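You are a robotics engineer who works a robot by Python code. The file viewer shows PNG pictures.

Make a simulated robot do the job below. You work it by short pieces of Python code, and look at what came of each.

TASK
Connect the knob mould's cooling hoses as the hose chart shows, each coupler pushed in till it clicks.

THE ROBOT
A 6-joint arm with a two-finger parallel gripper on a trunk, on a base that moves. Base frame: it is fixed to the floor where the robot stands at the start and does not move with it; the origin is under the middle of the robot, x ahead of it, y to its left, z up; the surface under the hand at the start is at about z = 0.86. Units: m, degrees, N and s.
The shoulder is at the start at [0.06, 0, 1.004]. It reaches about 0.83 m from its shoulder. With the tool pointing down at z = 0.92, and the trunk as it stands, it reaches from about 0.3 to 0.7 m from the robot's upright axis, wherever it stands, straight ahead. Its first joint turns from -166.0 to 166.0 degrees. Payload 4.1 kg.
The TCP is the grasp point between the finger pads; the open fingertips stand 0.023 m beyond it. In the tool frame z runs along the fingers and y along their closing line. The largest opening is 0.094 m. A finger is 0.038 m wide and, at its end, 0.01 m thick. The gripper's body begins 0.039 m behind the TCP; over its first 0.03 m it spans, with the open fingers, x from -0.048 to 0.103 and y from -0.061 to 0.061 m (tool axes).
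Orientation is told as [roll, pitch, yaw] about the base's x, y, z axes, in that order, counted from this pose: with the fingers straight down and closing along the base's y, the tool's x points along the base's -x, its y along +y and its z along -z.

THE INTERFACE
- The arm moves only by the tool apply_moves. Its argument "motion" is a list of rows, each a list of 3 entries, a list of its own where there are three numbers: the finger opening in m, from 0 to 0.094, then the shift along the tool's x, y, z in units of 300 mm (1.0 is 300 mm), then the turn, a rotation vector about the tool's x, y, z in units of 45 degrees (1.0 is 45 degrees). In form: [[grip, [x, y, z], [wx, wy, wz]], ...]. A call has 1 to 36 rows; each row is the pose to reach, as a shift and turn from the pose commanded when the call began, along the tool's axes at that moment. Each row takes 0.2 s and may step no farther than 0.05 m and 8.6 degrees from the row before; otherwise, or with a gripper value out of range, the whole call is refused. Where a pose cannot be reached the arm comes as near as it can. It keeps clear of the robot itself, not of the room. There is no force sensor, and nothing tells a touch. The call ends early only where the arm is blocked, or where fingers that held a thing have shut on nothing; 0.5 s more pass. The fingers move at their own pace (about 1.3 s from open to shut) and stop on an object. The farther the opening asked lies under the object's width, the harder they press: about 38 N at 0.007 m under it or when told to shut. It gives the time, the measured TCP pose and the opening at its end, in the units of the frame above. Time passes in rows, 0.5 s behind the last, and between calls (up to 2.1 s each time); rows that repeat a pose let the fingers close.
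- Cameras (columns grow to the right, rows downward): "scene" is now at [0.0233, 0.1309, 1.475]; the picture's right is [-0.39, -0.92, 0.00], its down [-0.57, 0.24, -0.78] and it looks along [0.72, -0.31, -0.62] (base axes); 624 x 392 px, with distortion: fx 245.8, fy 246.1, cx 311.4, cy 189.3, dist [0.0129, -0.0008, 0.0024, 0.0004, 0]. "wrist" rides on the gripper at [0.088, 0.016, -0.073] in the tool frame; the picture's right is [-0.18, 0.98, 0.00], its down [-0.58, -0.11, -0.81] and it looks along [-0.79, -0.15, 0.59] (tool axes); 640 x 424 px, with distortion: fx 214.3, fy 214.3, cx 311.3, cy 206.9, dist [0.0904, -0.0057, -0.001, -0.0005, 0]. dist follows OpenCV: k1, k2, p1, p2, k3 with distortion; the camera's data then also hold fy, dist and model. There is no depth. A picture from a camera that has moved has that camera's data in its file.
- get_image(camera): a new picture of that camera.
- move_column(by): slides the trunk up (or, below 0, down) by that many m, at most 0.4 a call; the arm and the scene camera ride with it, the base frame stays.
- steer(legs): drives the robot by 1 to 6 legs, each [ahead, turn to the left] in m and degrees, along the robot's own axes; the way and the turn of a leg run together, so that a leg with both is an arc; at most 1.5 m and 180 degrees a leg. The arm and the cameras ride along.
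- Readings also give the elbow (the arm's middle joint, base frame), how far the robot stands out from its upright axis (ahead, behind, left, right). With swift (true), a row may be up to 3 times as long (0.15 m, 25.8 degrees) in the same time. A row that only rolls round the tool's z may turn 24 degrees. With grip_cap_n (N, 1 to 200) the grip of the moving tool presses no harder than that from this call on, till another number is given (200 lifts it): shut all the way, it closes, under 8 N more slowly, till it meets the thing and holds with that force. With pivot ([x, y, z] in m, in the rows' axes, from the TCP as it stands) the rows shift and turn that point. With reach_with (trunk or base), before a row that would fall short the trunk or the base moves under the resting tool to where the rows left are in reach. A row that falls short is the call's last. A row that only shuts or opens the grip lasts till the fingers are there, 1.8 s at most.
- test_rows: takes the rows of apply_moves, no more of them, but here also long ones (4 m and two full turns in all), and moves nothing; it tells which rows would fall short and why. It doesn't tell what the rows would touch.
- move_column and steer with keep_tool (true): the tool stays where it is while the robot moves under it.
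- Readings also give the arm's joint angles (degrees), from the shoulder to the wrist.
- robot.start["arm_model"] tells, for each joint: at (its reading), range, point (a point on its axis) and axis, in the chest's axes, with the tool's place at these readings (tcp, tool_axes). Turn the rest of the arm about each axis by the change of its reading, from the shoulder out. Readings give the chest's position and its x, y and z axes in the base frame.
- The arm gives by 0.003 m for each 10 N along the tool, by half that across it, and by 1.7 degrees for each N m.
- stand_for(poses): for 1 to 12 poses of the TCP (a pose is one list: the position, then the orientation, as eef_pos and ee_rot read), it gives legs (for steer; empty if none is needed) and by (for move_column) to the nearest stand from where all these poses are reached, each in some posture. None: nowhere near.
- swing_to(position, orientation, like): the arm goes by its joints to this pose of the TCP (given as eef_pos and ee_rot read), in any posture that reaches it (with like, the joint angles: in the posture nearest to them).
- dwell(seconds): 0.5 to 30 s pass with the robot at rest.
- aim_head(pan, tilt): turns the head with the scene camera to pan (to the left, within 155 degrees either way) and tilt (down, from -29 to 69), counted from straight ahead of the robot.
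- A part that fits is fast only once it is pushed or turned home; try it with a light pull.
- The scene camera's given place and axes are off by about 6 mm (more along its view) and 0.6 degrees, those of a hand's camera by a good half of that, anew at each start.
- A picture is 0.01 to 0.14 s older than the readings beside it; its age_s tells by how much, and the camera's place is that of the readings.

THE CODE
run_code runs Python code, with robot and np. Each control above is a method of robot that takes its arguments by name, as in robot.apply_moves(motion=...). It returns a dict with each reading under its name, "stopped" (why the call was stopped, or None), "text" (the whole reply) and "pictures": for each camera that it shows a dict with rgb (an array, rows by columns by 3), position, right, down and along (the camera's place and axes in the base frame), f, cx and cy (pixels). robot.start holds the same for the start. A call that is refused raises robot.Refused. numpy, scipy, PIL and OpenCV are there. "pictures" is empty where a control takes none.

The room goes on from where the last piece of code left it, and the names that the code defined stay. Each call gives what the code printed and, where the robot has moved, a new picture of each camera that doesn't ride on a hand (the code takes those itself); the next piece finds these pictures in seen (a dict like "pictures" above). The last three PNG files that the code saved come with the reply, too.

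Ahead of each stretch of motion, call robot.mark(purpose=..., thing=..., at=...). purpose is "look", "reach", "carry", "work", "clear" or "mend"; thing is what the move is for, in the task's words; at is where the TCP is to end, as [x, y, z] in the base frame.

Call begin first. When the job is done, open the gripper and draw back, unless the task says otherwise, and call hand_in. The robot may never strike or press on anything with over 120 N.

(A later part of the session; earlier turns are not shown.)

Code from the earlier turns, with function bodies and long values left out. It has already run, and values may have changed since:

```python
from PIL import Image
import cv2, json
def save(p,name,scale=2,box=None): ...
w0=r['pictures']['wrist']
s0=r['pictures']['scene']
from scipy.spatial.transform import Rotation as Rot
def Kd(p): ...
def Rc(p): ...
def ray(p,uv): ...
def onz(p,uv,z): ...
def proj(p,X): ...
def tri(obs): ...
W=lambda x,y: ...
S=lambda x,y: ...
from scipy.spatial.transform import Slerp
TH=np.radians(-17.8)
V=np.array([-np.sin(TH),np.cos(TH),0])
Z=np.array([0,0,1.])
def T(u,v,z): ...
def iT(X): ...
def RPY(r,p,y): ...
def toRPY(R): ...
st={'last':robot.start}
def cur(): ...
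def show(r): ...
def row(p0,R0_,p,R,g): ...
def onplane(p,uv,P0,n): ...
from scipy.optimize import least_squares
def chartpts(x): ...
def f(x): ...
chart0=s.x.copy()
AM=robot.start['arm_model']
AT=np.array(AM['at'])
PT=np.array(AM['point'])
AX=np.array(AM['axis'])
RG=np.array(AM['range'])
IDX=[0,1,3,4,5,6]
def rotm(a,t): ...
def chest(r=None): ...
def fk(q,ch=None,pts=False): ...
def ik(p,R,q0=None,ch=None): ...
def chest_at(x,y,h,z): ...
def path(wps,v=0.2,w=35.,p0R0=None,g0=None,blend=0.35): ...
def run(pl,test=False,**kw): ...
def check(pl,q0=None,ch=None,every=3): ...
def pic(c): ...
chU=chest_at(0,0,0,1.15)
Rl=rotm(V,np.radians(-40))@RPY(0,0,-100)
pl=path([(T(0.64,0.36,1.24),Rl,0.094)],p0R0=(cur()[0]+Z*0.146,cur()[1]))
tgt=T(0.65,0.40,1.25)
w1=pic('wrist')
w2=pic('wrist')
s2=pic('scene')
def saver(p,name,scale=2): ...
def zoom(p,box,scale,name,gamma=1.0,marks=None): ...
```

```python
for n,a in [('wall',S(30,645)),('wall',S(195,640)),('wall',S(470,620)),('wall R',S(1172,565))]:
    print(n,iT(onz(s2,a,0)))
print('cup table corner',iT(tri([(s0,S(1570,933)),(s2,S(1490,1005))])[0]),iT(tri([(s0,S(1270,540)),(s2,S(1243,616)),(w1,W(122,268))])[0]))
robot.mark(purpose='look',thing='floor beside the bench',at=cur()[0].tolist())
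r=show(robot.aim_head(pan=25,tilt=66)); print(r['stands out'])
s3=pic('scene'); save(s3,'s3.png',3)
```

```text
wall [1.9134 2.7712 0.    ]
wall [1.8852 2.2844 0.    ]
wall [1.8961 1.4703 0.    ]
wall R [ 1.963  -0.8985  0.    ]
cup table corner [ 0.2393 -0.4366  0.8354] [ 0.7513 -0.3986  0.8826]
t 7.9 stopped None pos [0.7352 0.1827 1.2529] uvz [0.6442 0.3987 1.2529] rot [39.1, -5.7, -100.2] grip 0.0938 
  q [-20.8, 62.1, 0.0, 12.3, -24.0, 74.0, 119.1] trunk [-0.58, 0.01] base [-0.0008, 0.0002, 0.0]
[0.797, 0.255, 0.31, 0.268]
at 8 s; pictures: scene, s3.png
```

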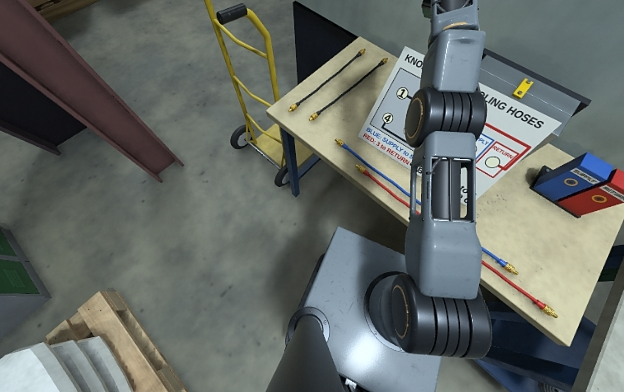

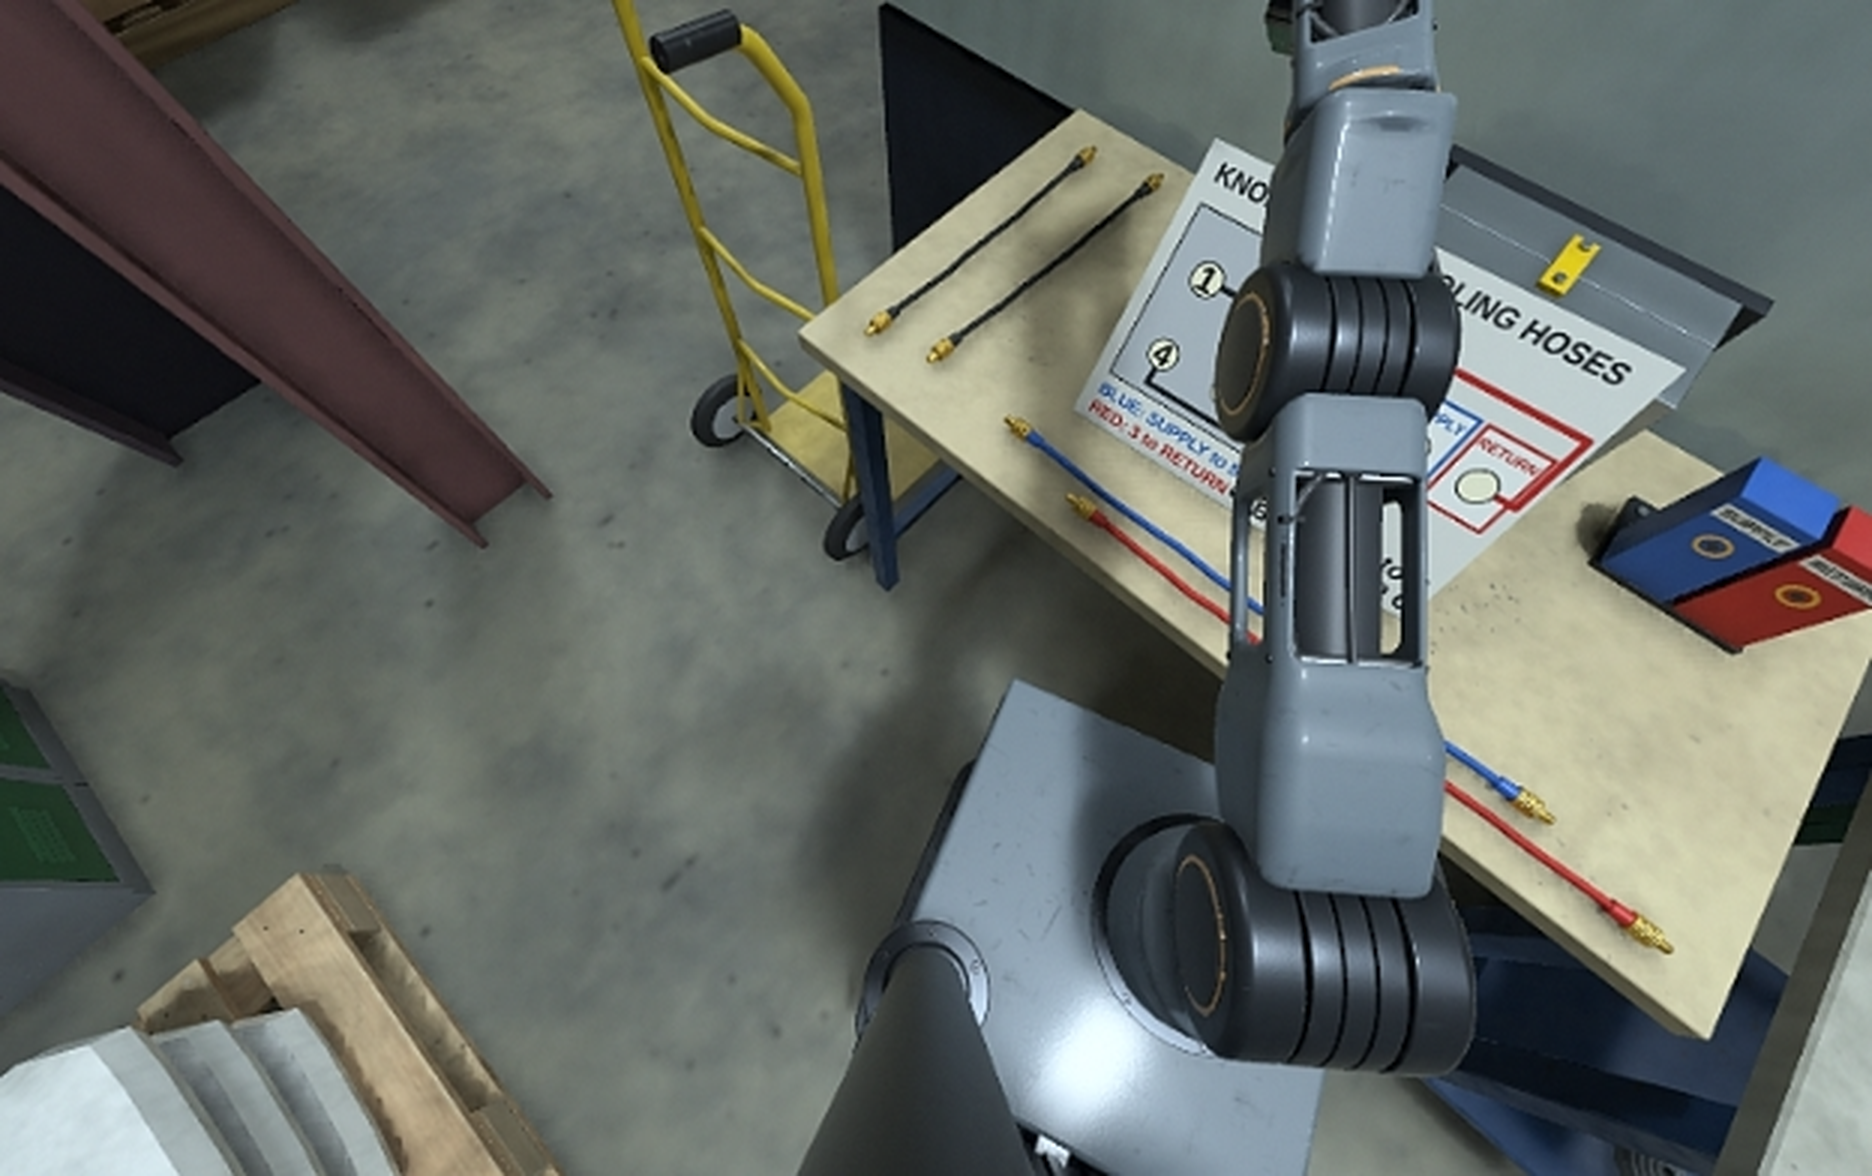

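```python
X,e=tri([(s0,S(128,569)),(s2,S(191,641)),(s3,S(884,4)),(w1,W(972,391))]);print('black corner',iT(X),e)
print(s3['position'])
for z in (0.99,0.95,0.9,0.3):
    print(z,[onz(s3,S(*a),z)[:2] for a in [(1015,682),(1215,765),(1322,1075),(1305,1170),(915,920),(1098,900)]], onz(s0,S(1010,1070),z-0.146)[:2],onz(s0,S(825,1170),z-0.146)[:2],onz(s2,S(935,1115),z)[:2])
for n,a in [('leg',(890,588)),('wheel',(835,555)),('beam',(550,497)),('pallet',(345,872))]: print(n,iT(onz(s3,S(*a),0)))
# wrist camera in tool frame
p_,R_=np.array(robot.start['eef_pos']),RPY(*robot.start['ee_rot'])
def incam(w,p,R):
    d=dict(w);d['position']=R.T@(np.array(w['position'])-p)
    for k in ('right','down','along'): d[k]=R.T@np.array(w[k])
    return d
wt=incam(w0,p_,R_);print(wt['position'],wt['right'],wt['down'],wt['along'])
for a in [(446,323),(501,400),(479,518),(385,495),(415,410)]: print('L',onplane(wt,W(*a),np.array([0,-0.047,0]),np.array([0,1.,0])))
for a in [(814,264),(793,365),(831,488),(880,470),(845,360)]: print('R',onplane(wt,W(*a),np.array([0,0.047,0]),np.array([0,1.,0])))
zoom(w2,(130,110,540,340),4,'a.png',0.7)
zoom(s0,(105,100,245,215),9,'b.png',0.7)
```

```text
black corner [0.9639 1.2491 0.779 ] [0.005574087244579565, 0.004024349919015725, 0.005975512635413169, 0.008599984110430081]
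[-0.004   0.1926  1.5845]
0.99 [array([0.1706, 0.201 ]), array([0.1754, 0.0334]), array([ 0.0091, -0.0871]), array([-0.0459, -0.0883]), array([-0.023 ,  0.1999]), array([0.0455, 0.0841])] [0.1867 0.0011] [0.1845 0.1432] [0.1834 0.0627]
0.95 [array([0.1824, 0.2016]), array([0.1875, 0.0226]), array([ 0.01  , -0.1059]), array([-0.0488, -0.1072]), array([-0.0243,  0.2004]), array([0.0488, 0.0768])] [ 0.1971 -0.0071] [0.1947 0.144 ] [0.1935 0.0584]
0.9 [array([0.197 , 0.2023]), array([0.2026, 0.0092]), array([ 0.0111, -0.1294]), array([-0.0523, -0.1308]), array([-0.0259,  0.201 ]), array([0.053 , 0.0676])] [ 0.21   -0.0174] [0.2075 0.145 ] [0.2062 0.053 ]
0.3 [array([0.3733, 0.2108]), array([ 0.3837, -0.1515]), array([ 0.0243, -0.4117]), array([-0.0946, -0.4142]), array([-0.0451,  0.2084]), array([ 0.1029, -0.0419])] [ 0.3654 -0.1407] [0.3607 0.1567] [ 0.3584 -0.0116]
leg [0.3472 0.7032 0.    ]
wheel [0.3195 0.8579 0.    ]
beam [-0.0439  1.4842 -0.    ]
pallet [-0.813   1.0734 -0.    ]
[ 0.0863  0.0155 -0.0731] [-0.1858  0.9826  0.0027] [-0.5814 -0.1077 -0.8064] [-0.7921 -0.1514  0.5912]
L [ 0.0157 -0.047   0.0168]
L [-0.0194 -0.047   0.0175]
L [-0.0217 -0.047  -0.0236]
L [ 0.0152 -0.047  -0.0338]
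L [ 0.0157 -0.047  -0.0127]
R [0.018  0.047  0.0148]
R [-0.0167  0.047   0.015 ]
R [-0.0176  0.047  -0.0246]
R [ 0.0107  0.047  -0.035 ]
R [ 0.0147  0.047  -0.0123]
at 8 s; pictures: a.png, b.png
```

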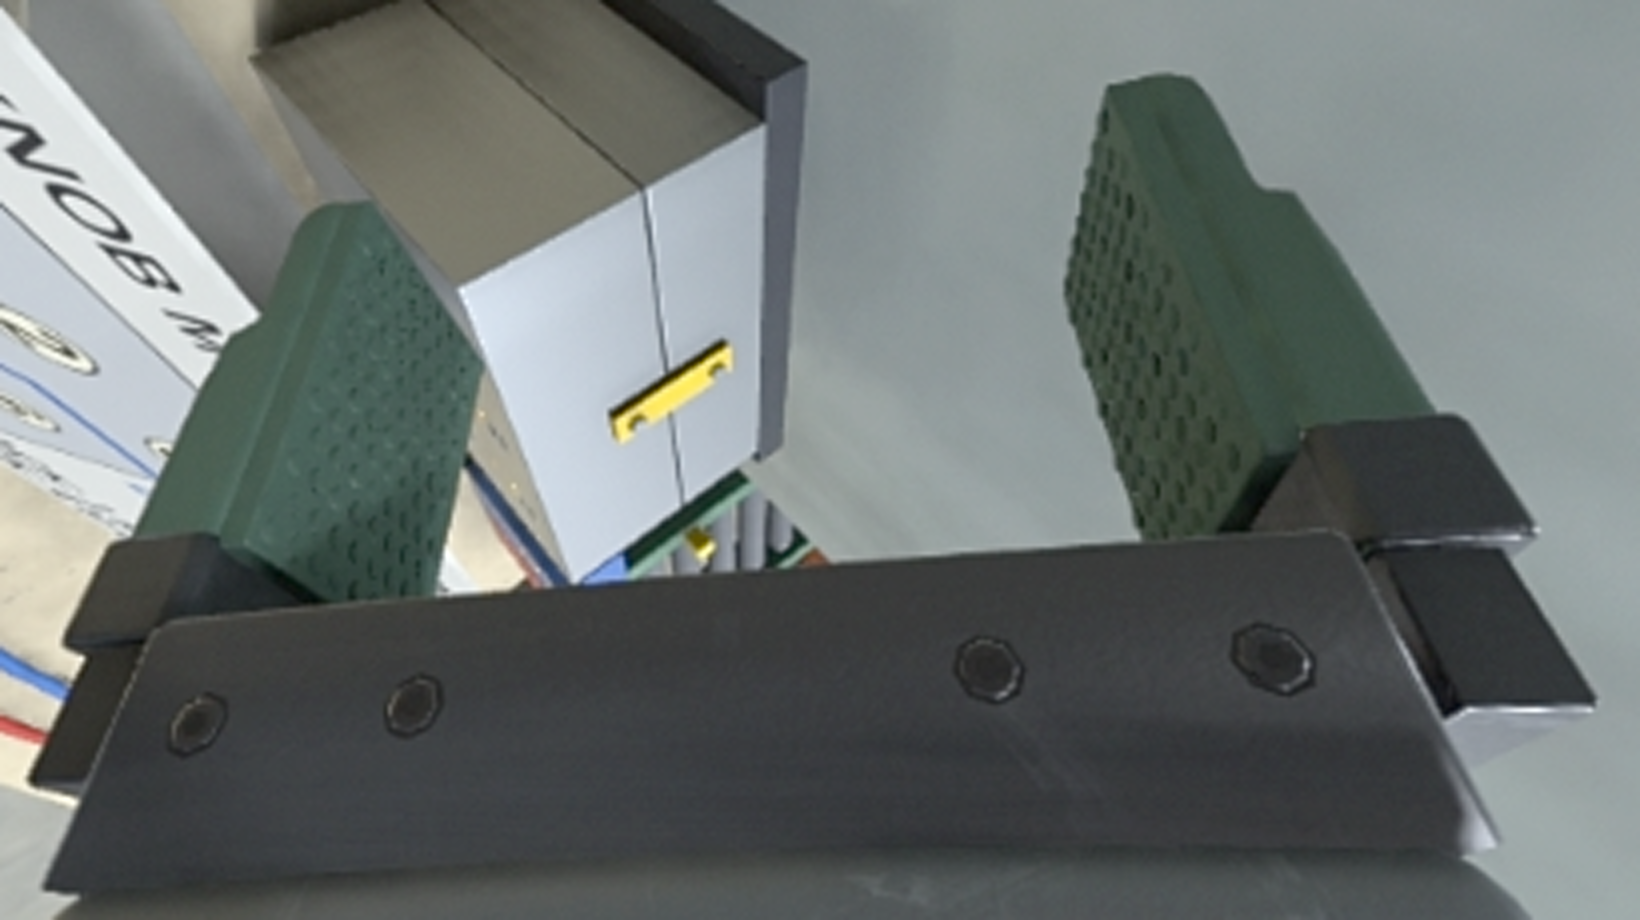

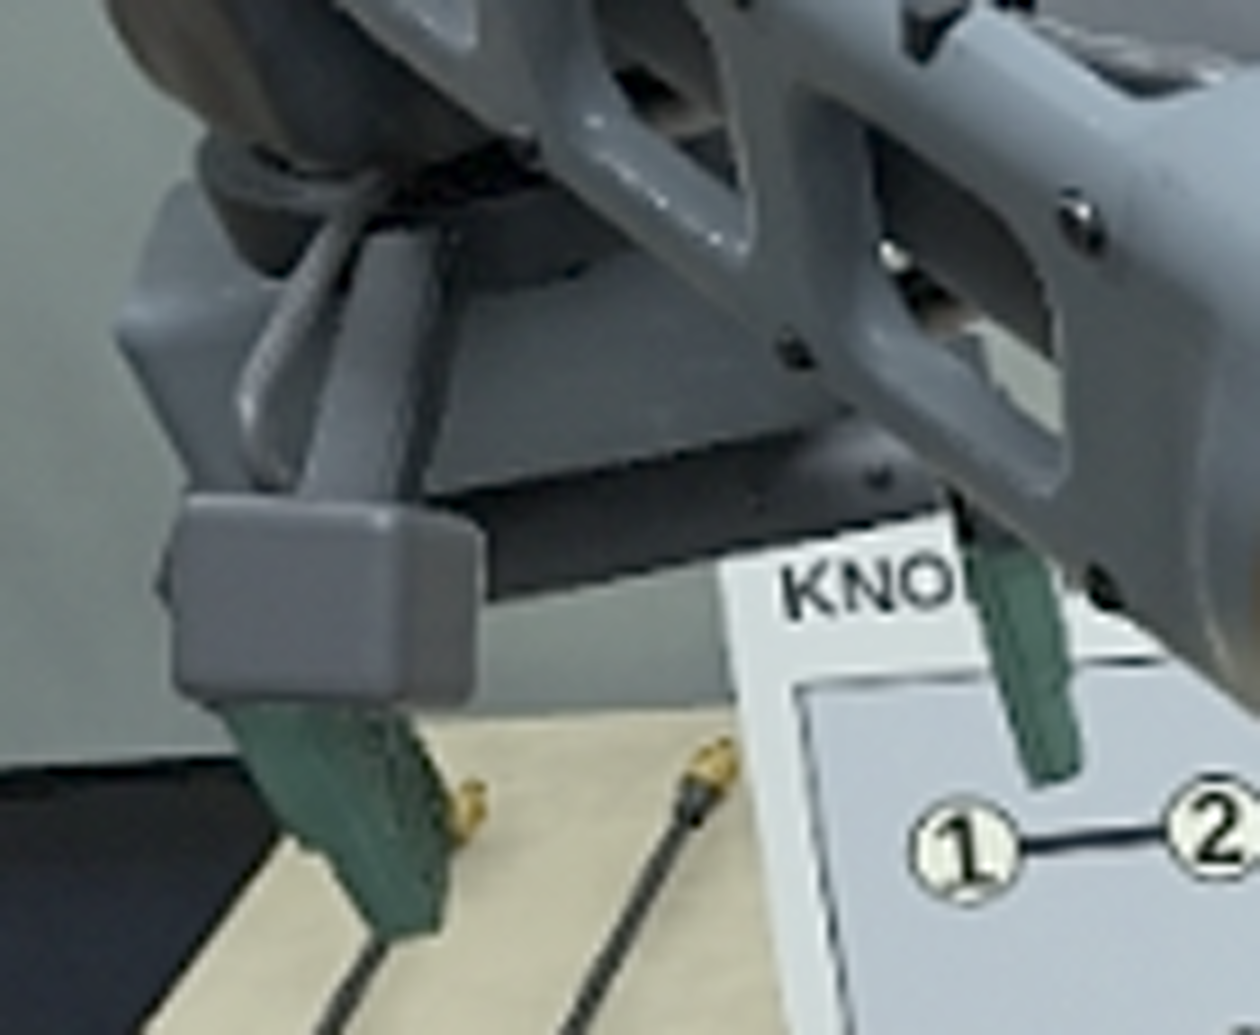

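```python
for a in [(338,532),(938,487),(283,665),(1008,640),(290,675),(995,652),(205,846),(1113,846)]:
    print(a,[onplane(wt,W(*a),np.array([0,0,z]),Z) for z in (-0.039,-0.055,-0.065)], onplane(wt,W(*a),np.array([0.048,0,0]),np.array([1.,0,0])))
A=zoom(w0,(290,5,410,80),10,None);B=zoom(w0,(425,50,545,125),10,None);Image.fromarray(np.vstack([A,B])).save('a.png')
def Rcoup(psi,t):
    "nose heading psi (deg from U), tilt t"
    return RPY(0,-t,psi+np.degrees(TH))
def chartframe(c,a):
    uu=np.array([np.cos(a),np.sin(a),0]);vv=np.array([-np.sin(a),np.cos(a),0]);t=np.radians(30)
    return uu,vv,Z*np.cos(t)+uu*np.sin(t)
def chartgrasp(c,a,al=60,depth=0.012):
    uu,vv,up=chartframe(c,a);al=np.radians(al)
    z=vv*np.cos(al)-up*np.sin(al);x=vv*np.sin(al)+up*np.cos(al)
    return c+up*(0.3037-depth),np.array([x,np.cross(z,x),z]).T
c0=np.array([chart0[0],chart0[1],0.862]);a0=chart0[2]
for bu,bv,cz in [(0.08,0.17,1.15),(0.08,0.2,1.15)]:
    b=T(bu,bv,0);ch=chest_at(b[0],b[1],-17.8,cz);print(bu,bv,cz)
    L=[]
    for al in (45,60):
        p,R=chartgrasp(c0,a0,al)
        L+=[('chart%d'%al,p,R,110),('pre',p-R[:,2]*0.07,R,110)]
    L+=[('bk1',T(0.415,0.59,0.89),Rcoup(180,25),-130),('bk2',T(0.395,0.675,0.89),Rcoup(180,25),-130),('ret',T(0.64,-0.255,0.98),Rcoup(0,25),0),('p1',T(0.64,0.185,1.03),Rcoup(0,25),0),('redR',T(0.35,-0.28,0.89),Rcoup(-90,25),0),('2nd',T(0.38,0.15,0.89),Rcoup(90,25),-90),('2nd',T(0.42,0.28,0.89),Rcoup(90,25),-90)]
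    for n,p,R,j6 in L:
        q,e=ik(p,R,[0,45,0,70,0,60,j6],ch);print('  ',n,np.round(q[IDX]),round(e,1))
```

```text
(338, 532) [array([ 0.0114, -0.0576, -0.039 ]), array([ 0.0465, -0.0233, -0.055 ]), array([ 0.0685, -0.0019, -0.065 ])] [ 0.048  -0.0219 -0.0557]
(938, 487) [array([ 0.0111,  0.054 , -0.039 ]), array([ 0.0464,  0.0359, -0.055 ]), array([ 0.0684,  0.0246, -0.065 ])] [ 0.048   0.0351 -0.0557]
(283, 665) [array([-0.1368, -0.1996, -0.039 ]), array([-0.0322, -0.0987, -0.055 ]), array([ 0.0333, -0.0356, -0.065 ])] [ 0.048  -0.0214 -0.0673]
(1008, 640) [array([-0.125,  0.121, -0.039]), array([-0.0259,  0.0715, -0.055 ]), array([ 0.0361,  0.0405, -0.065 ])] [ 0.048   0.0346 -0.0669]
(290, 675) [array([-0.1706, -0.2249, -0.039 ]), array([-0.0501, -0.1121, -0.055 ]), array([ 0.0253, -0.0417, -0.065 ])] [ 0.048  -0.0204 -0.068 ]
(995, 652) [array([-0.1528,  0.1281, -0.039 ]), array([-0.0406,  0.0753, -0.055 ]), array([ 0.0295,  0.0422, -0.065 ])] [ 0.048   0.0335 -0.0676]
(205, 846) [array([ 0.38  ,  0.2955, -0.039 ]), array([ 0.2422,  0.1641, -0.055 ]), array([ 0.156,  0.082, -0.065])] [ 0.048  -0.021  -0.0775]
(1113, 846) [array([ 0.5125, -0.1955, -0.039 ]), array([ 0.3125, -0.0965, -0.055 ]), array([ 0.1875, -0.0347, -0.065 ])] [ 0.048   0.0344 -0.0762]
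0.08 0.17 1.15
   chart45 [ 9. 41. 80. 38. 97. 82.] 0.0
   pre [ 13.  45.  64.  37. 108.  85.] 0.0
   chart60 [ 5. 40. 76. 26. 97. 85.] 0.0
   pre [  8.  45.  58.  26. 109.  88.] 0.0
   bk1 [ -50.   61.   76.   22.   62. -143.] 0.0
   bk2 [ -57.   71.   54.   22.   70. -133.] 0.0
   ret [ 45.  60.  59.  25.  45. -60.] 0.0
   p1 [ -2.  26. 111.  -3.  18.   5.] 0.0
   redR [ 61.  47. 108. -74.  12. 101.] 0.0
   2nd [  21.   35.  142.   61.   26. -172.] 1.9
   2nd [  -7.   36.  138.   85.   25. -166.] 0.0
0.08 0.2 1.15
   chart45 [12. 42. 78. 37. 99. 80.] 0.0
   pre [ 16.  47.  61.  36. 110.  84.] 0.0
   chart60 [ 8. 41. 75. 24. 98. 83.] 0.0
   pre [ 11.  47.  56.  24. 111.  86.] 0.0
   bk1 [ -48.   57.   83.   22.   59. -146.] 0.0
   bk2 [ -55.   66.   65.   22.   66. -137.] 0.0
   ret [ 47.  66.  48.  23.  51. -59.] 0.0
   p1 [  2.  26. 111.   3.  18.  -4.] 0.0
   redR [ 63.  49. 102. -59.  13.  84.] 0.0
   2nd [  27.   35.  141.   55.   27. -172.] 0.0
   2nd [  -1.   36.  139.   79.   25. -167.] 0.0
at 8 s; pictures: a.png
```

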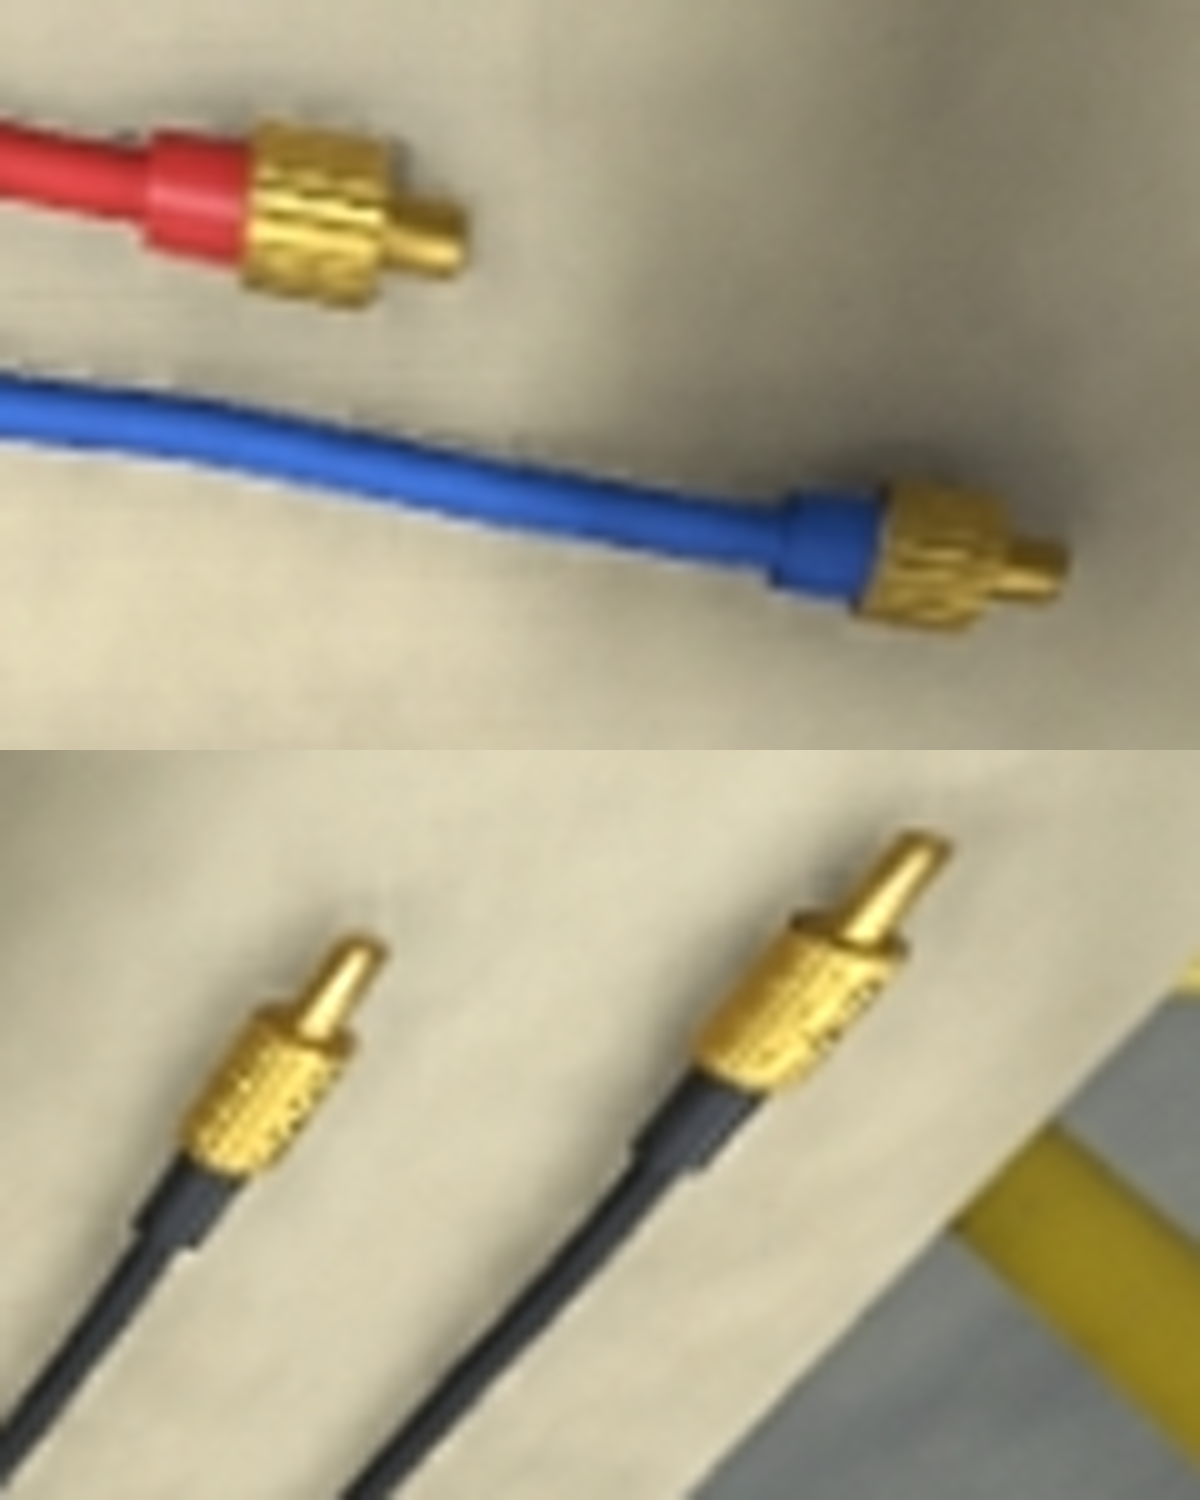

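```python
robot.mark(purpose='look',thing='floor behind the robot',at=cur()[0].tolist())
r=show(robot.aim_head(pan=-120,tilt=69))
s4=pic('scene')
ring=np.array([[0.38*np.cos(a),0.38*np.sin(a),0] for a in np.radians(np.arange(0,360,4))])
zoom(s4,(0,0,624,392),3,'a.png',0.8,proj(s4,ring))
```

```text
t 10.6 stopped None pos [0.7352 0.1827 1.2529] uvz [0.6442 0.3987 1.2529] rot [39.1, -5.7, -100.2] grip 0.0938 
  q [-20.8, 62.1, 0.0, 12.3, -24.0, 74.0, 119.1] trunk [-0.58, 0.01] base [-0.0008, 0.0002, 0.0]
at 11 s; pictures: scene, a.png
```

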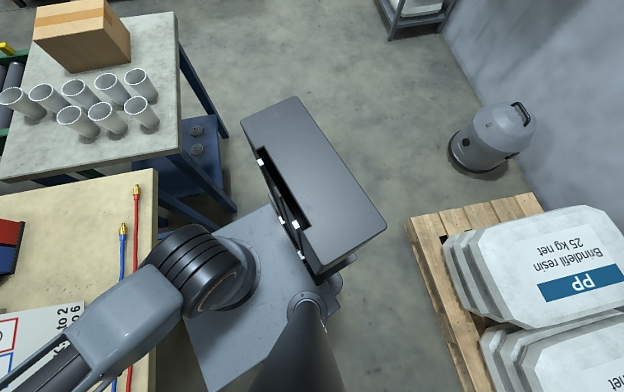

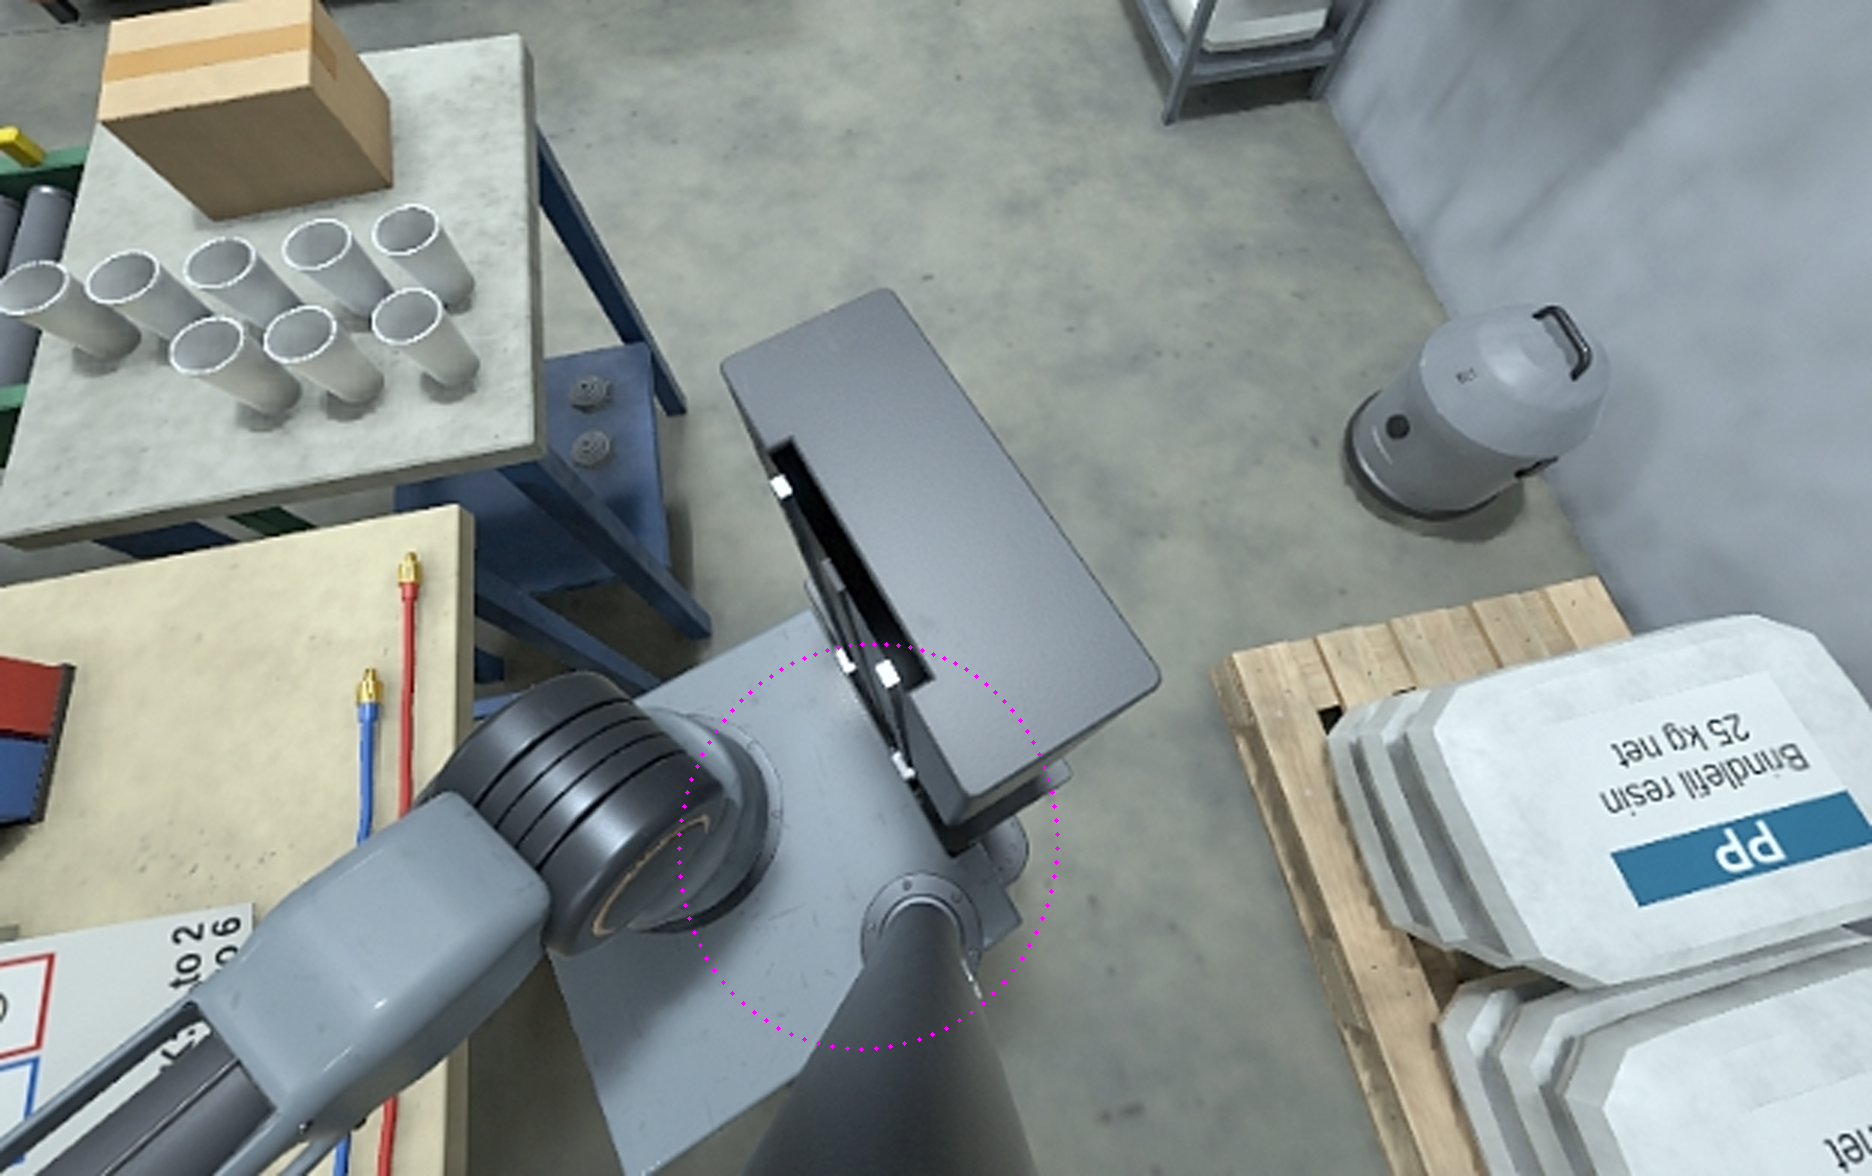

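```python
pg,Rg=chartgrasp(c0,a0,55)
bfin=T(0.075,0.18,0);Hf=rotm(Z,TH)
pf=T(0.55,0.16,1.27);Rf=rotm(V,np.radians(-30))@Rg
p_now=Hf.T@(pf-bfin);R_now=Hf.T@Rf
st['cmd']=None
pl=path([(p_now,R_now,0.05)]);check(pl)
robot.mark(purpose='reach',thing='hose chart',at=pf.tolist())
show(robot.aim_head(pan=-10,tilt=45))
r=run(pl)
if not r['stopped']:
    r=show(robot.steer(legs=[[0,72.2],[0.16,0],[0,-60],[0.078,-30]]));st['cmd']=None
    print(iT([*r['robot x, y, heading'][:2],0]),r['stands out'])
    w3=pic('wrist');s5=pic('scene');save(w3,'w.png');save(s5,'s.png',3)
```

```text
0 [0.6392 0.3915 1.2534] [-20.  53.  30. -23.  67. 121.] 0.0
3 [0.5827 0.3085 1.2586] [-11.  29.  65.  -1.  59. 106.] 0.0
6 [0.5199 0.2163 1.2643] [ 2. 17. 81. 21. 71. 84.] 0.0
9 [0.4633 0.1334 1.2695] [15. 12. 89. 31. 89. 69.] 0.0
10 [0.4584 0.1262 1.27  ] [16. 12. 90. 31. 90. 68.] 0.0
t 12.8 stopped None pos [0.7352 0.1827 1.2529] uvz [0.6442 0.3987 1.2529] rot [39.1, -5.7, -100.2] grip 0.0938 
  q [-20.8, 62.1, 0.0, 12.3, -24.0, 74.0, 119.1] trunk [-0.58, 0.01] base [-0.0008, 0.0002, 0.0]
t 15.5 stopped None pos [ 0.4753 -0.0187  1.2693] uvz [0.4583 0.1275 1.2693] rot [0.2, 33.8, -87.1] grip 0.0508 
  q [15.7, 11.6, 0.0, 89.9, 31.8, 90.2, 68.2] trunk [-0.58, 0.01] base [-0.0008, 0.0002, 0.0]
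  err mm [-0.1118  1.3295 -0.7   ] deg [ 0.4675 -0.1849 -0.0827]
t 24.3 stopped None pos [ 0.5755 -0.0092  1.2683] uvz [0.5508 0.1672 1.2683] rot [0.1, 33.6, -104.3] grip 0.0508 
  q [15.8, 11.9, 0.0, 89.6, 31.7, 90.4, 68.2] trunk [-0.58, 0.01] base [0.1276, 0.1512, -17.2]
[0.0753 0.183  0.    ] [0.529, 0.257, 0.275, 0.268]
at 24 s; pictures: scene, w.png, s.png
```

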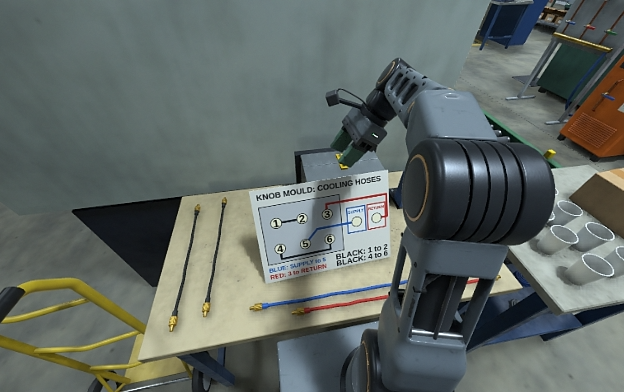

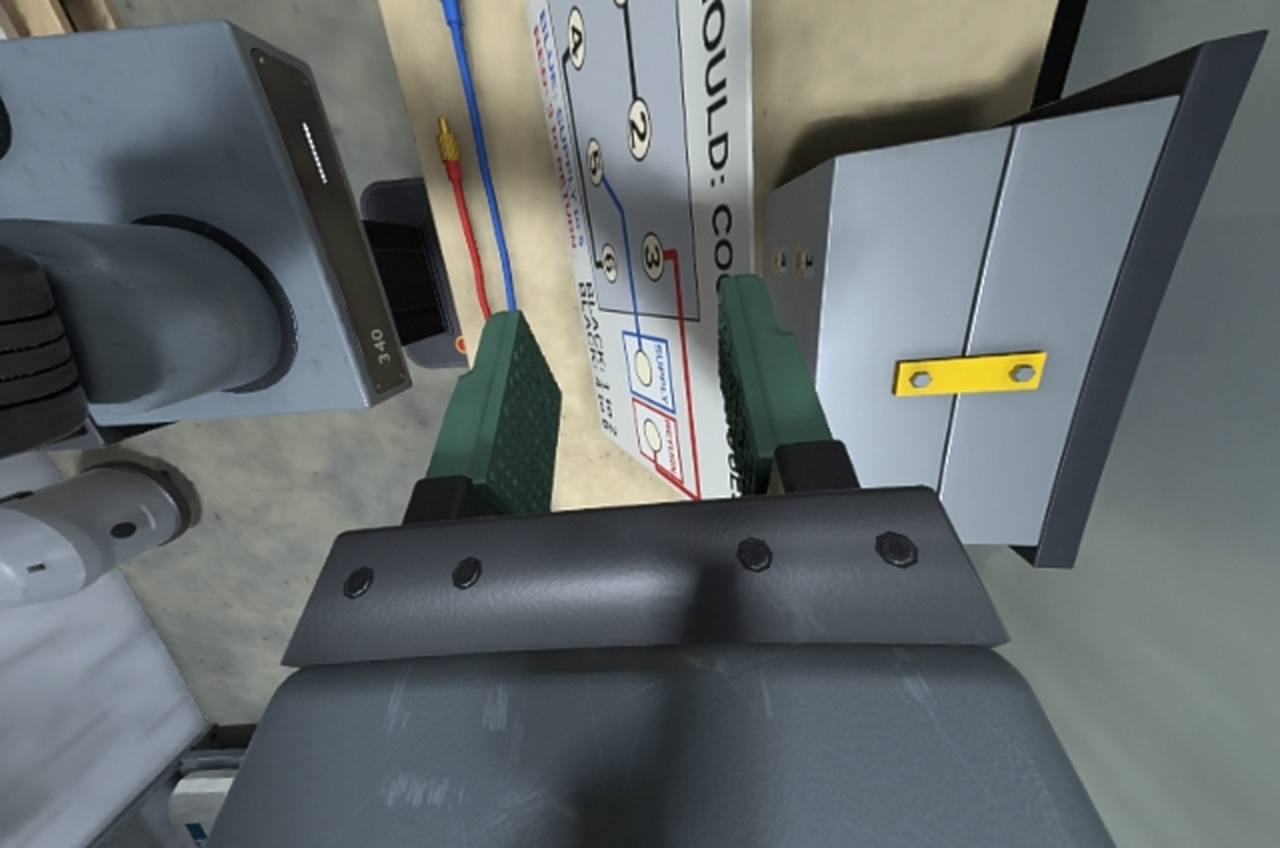

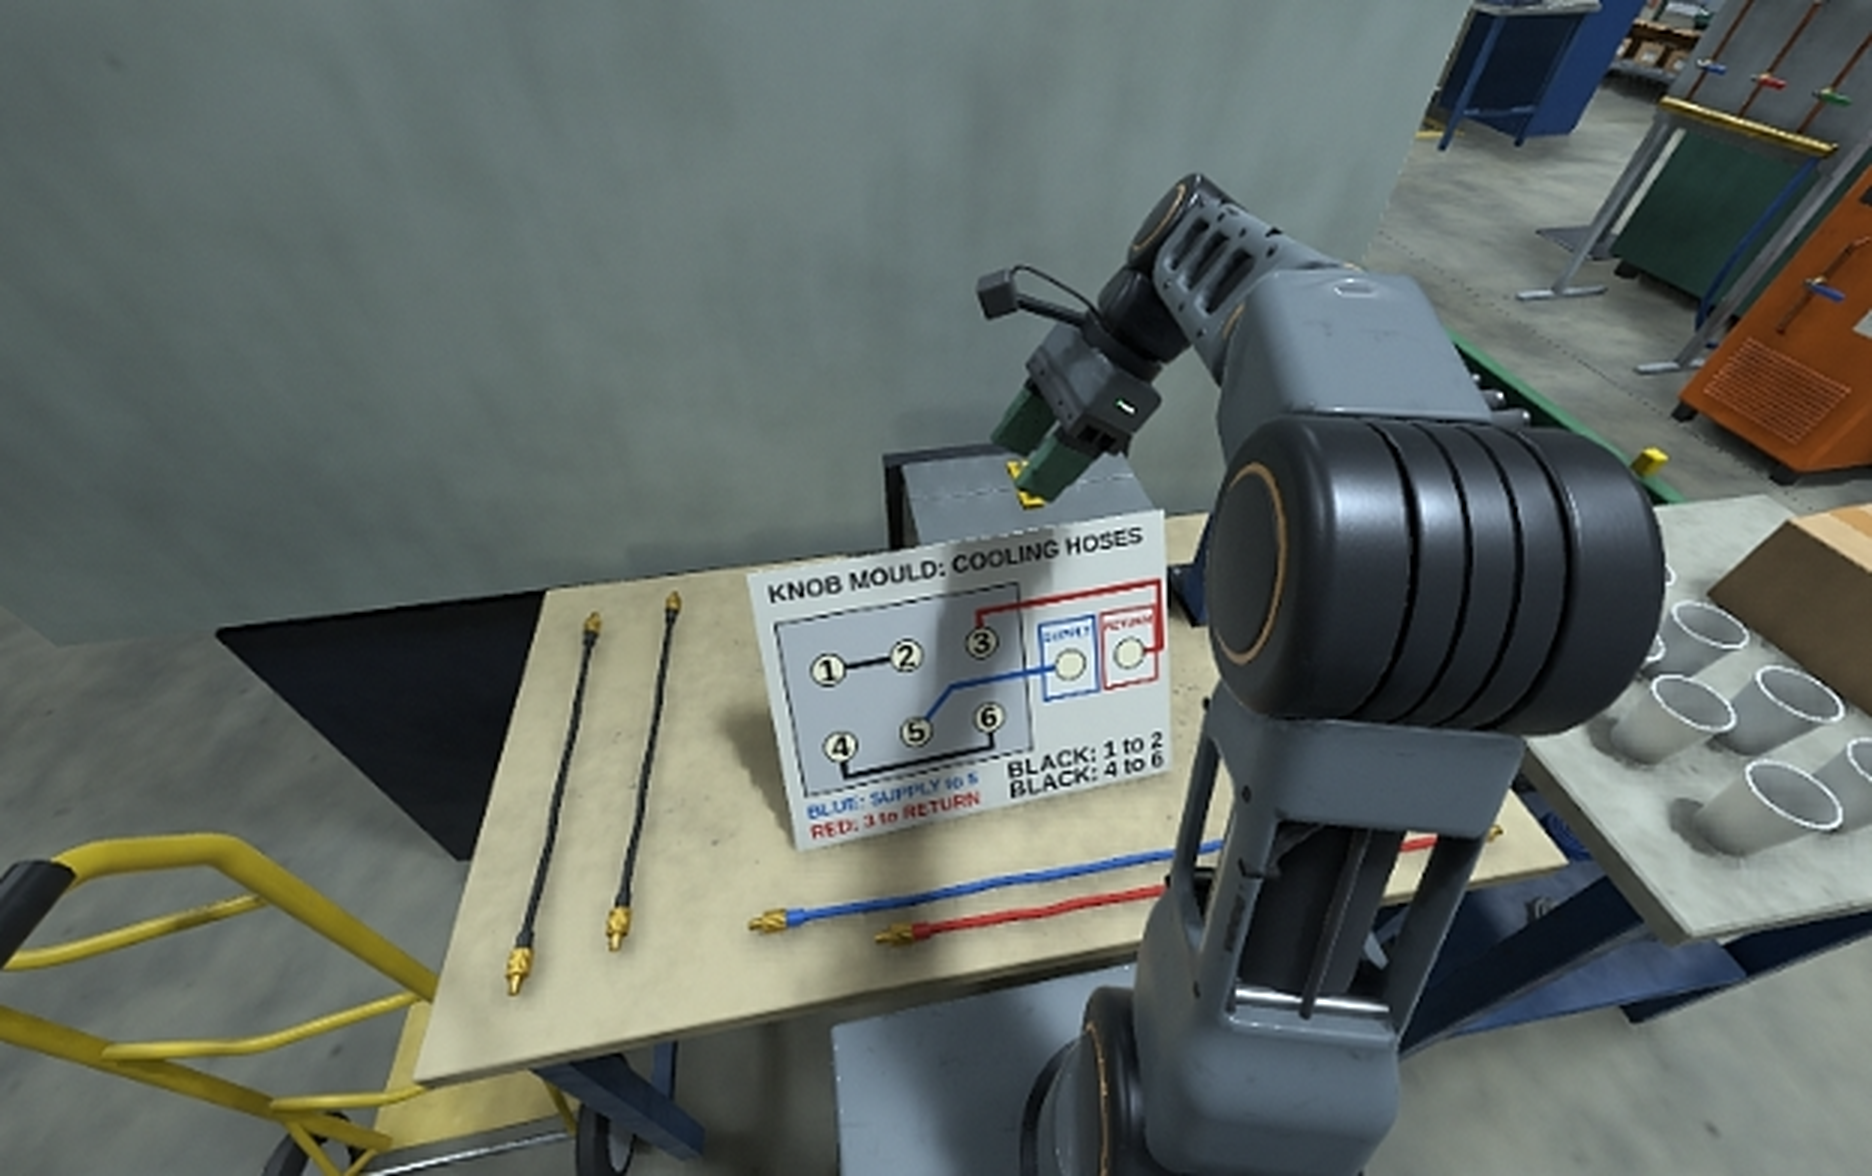

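```python
P=chartpts(chart0)
def edges(P,pairs,n=40): return np.vstack([np.linspace(P[i],P[j],n) for i,j in pairs])
E=edges(P,[(0,1),(2,3),(0,2),(1,3)])
def vis(p,X):
    Xc=(X-p['position'])@Rc(p);k=(Xc[:,2]>0.01)&(np.hypot(Xc[:,0],Xc[:,1])<1.8*Xc[:,2]);return proj(p,X[k])
zoom(w3,(160,0,480,270),4,'a.png',1,vis(w3,E))
zoom(s5,(230,50,420,300),5,'b.png',0.8,vis(s5,E))
print('deck corner',[iT(tri([(w3,W(226,21)),(s5,S(833,1028))])[0])])
for n,a,b in [('2',(640,128),(905,656)),('3',(652,257),(981,641)),('5',(595,162),(916,731)),('6',(609,263),(988,717)),('4',(576,38),(840,746))]:
    X,e=tri([(w3,W(*a)),(s5,S(*b))]);uu,vv,up=chartframe(c0,a0);nn=np.cross(vv,up);print(n,iT(X),(X-c0)@nn,(X-c0)@vv,(X-c0)@up,e)
```

```text
deck corner [array([0.2524, 0.3794, 0.9863])]
2 [0.5497 0.2823 1.029 ] -0.0004290970351918203 0.07851829247441981 0.19253201782662044 [0.005748108355110578, 0.0057481083551104775]
3 [0.5523 0.2033 1.0349] -0.00507229362024326 -0.0004922216086845714 0.19675685223464986 [0.007016596219067341, 0.007016596219067299]
5 [0.5067 0.279  0.9603] -0.0034691905485153443 0.0776744296846993 0.1115552735017978 [0.005628909051159595, 0.005628909051159614]
6 [0.5101 0.2017 0.9628] -0.00558834758154875 0.0003511763683165059 0.11312177958388069 [0.007050593023964713, 0.007050593023964667]
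4 [0.5021 0.3575 0.9597] -0.00316504681426653 0.15631375079147325 0.11095945973515971 [0.005036887460197731, 0.00503688746019775]
at 24 s; pictures: a.png, b.png
```

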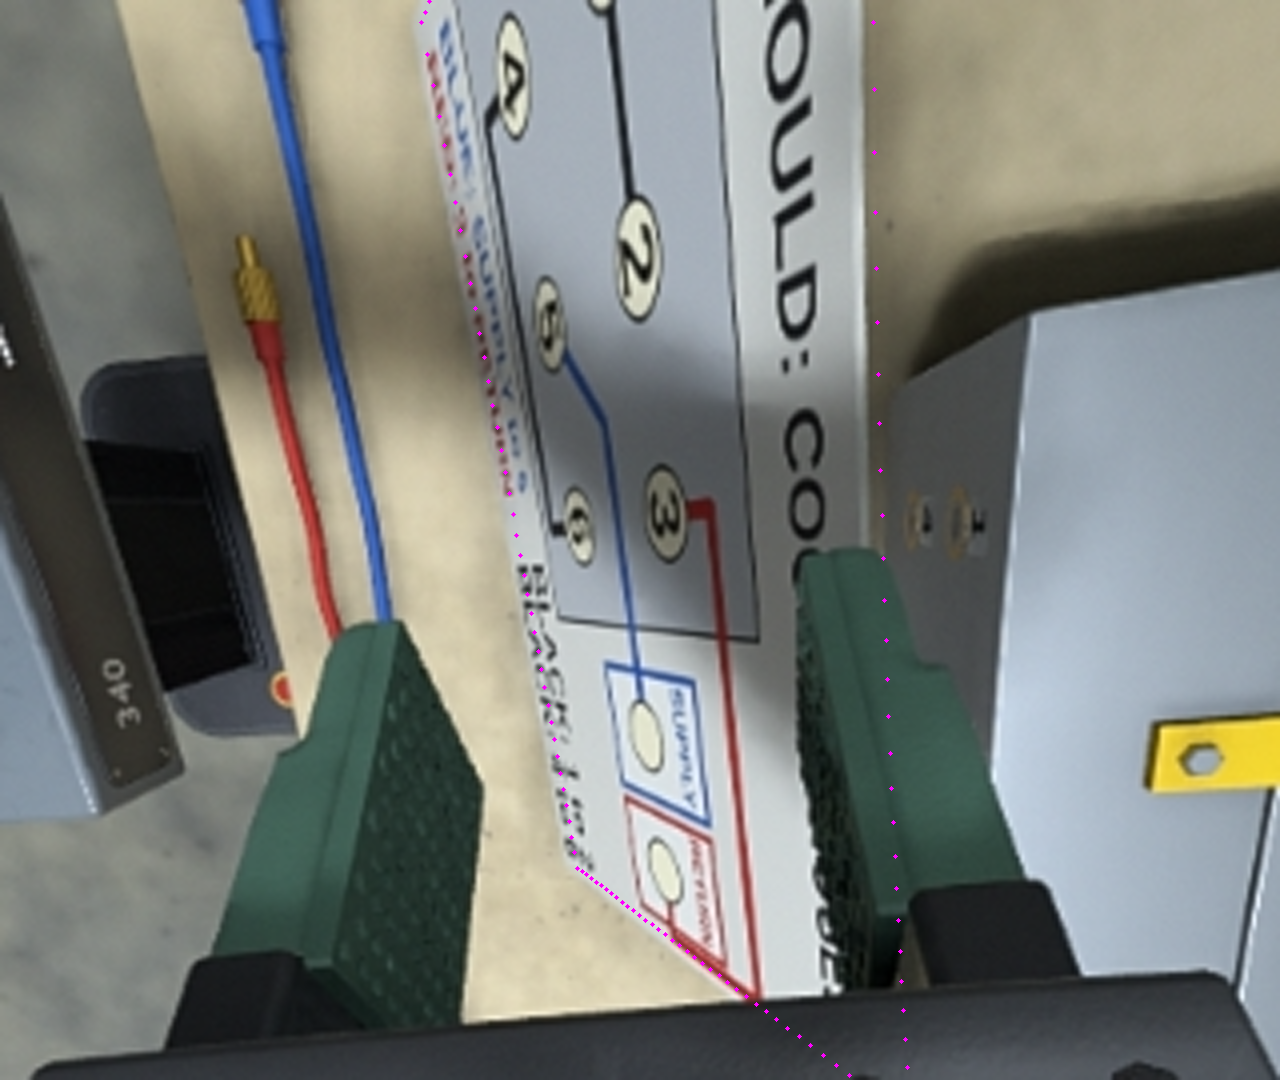

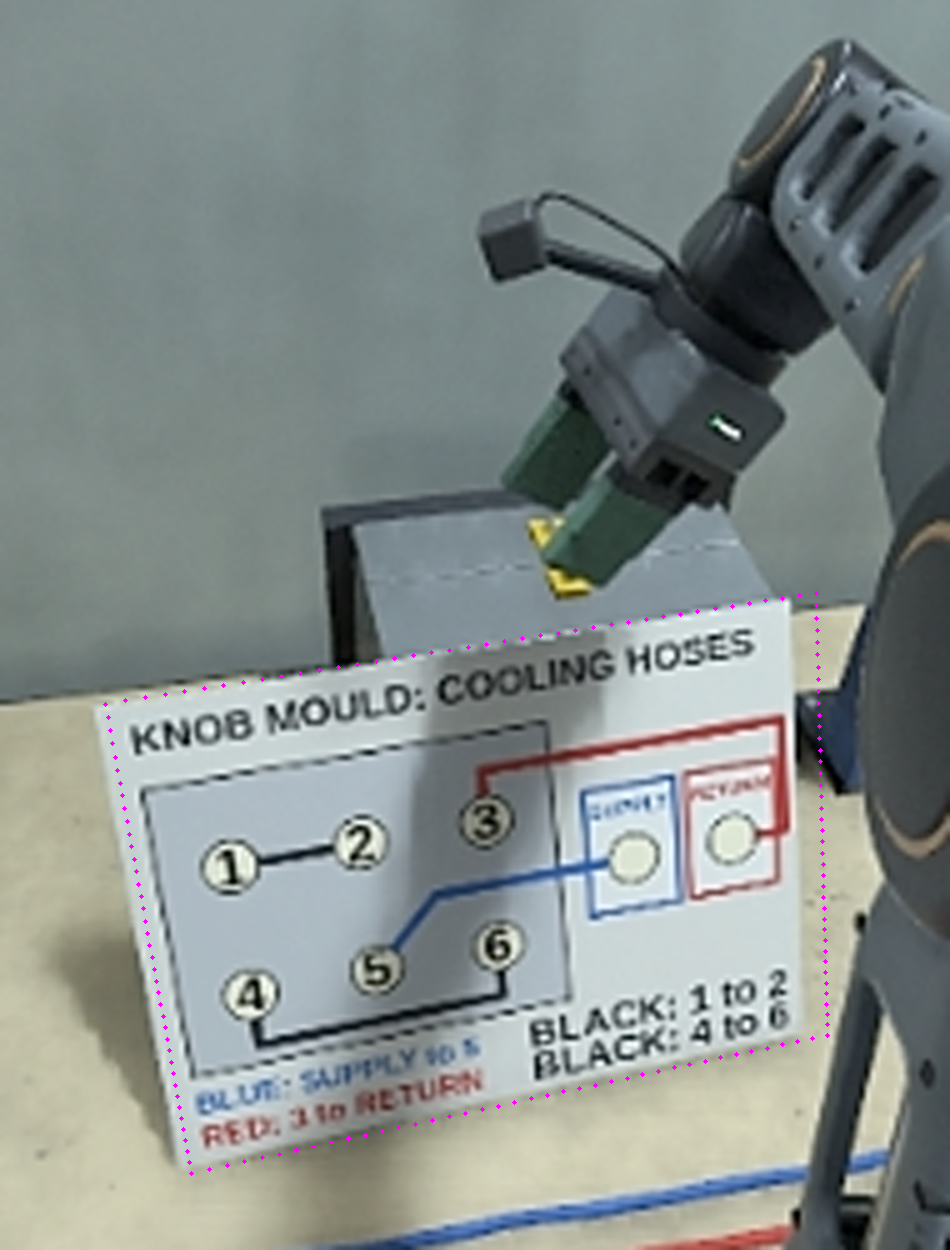

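```python
uu,vv,up=chartframe(c0,a0)
c1=c0-uu*0.003
pg,Rg=chartgrasp(c1,a0,58,0.010)
robot.mark(purpose='reach',thing='hose chart',at=pg.tolist())
pl=path([(pg+up*0.06,Rg,0.05)],v=0.15);check(pl)
views={}
def wpic(name):
    r=robot.get_image(camera='wrist');p=r['pictures']['wrist'];p['tcp']=cur();p['q']=st['last']['joint angles'];views[name]=p;return p
w3['tcp']=cur()
r=run(pl)
w4=wpic('w4');s6=pic('scene')
zoom(w4,(0,0,640,424),2,'a.png',1,vis(w4,E))
zoom(s6,(280,80,420,220),7,'b.png',0.8)
```

```text
0 [0.5547 0.1691 1.2635] [15. 13. 89. 31. 91. 69.] 0.0
3 [0.5998 0.1921 1.208 ] [10. 30. 74. 28. 99. 81.] 0.0
6 [0.632  0.2085 1.1683] [  7.  45.  59.  28. 108.  90.] 0.0
t 26.0 stopped None pos [0.6656 0.0044 1.1695] uvz [0.6324 0.2077 1.1695] rot [-34.2, 27.2, -122.0] grip 0.0508 
  q [7.0, 45.0, 0.0, 59.0, 28.3, 108.3, 90.4] trunk [-0.58, 0.01] base [0.1275, 0.1513, -17.2]
  err mm [ 0.3431 -0.7945  1.1868] deg [-0.122   0.0268 -0.1876]
at 26 s; pictures: scene, a.png, b.png
```

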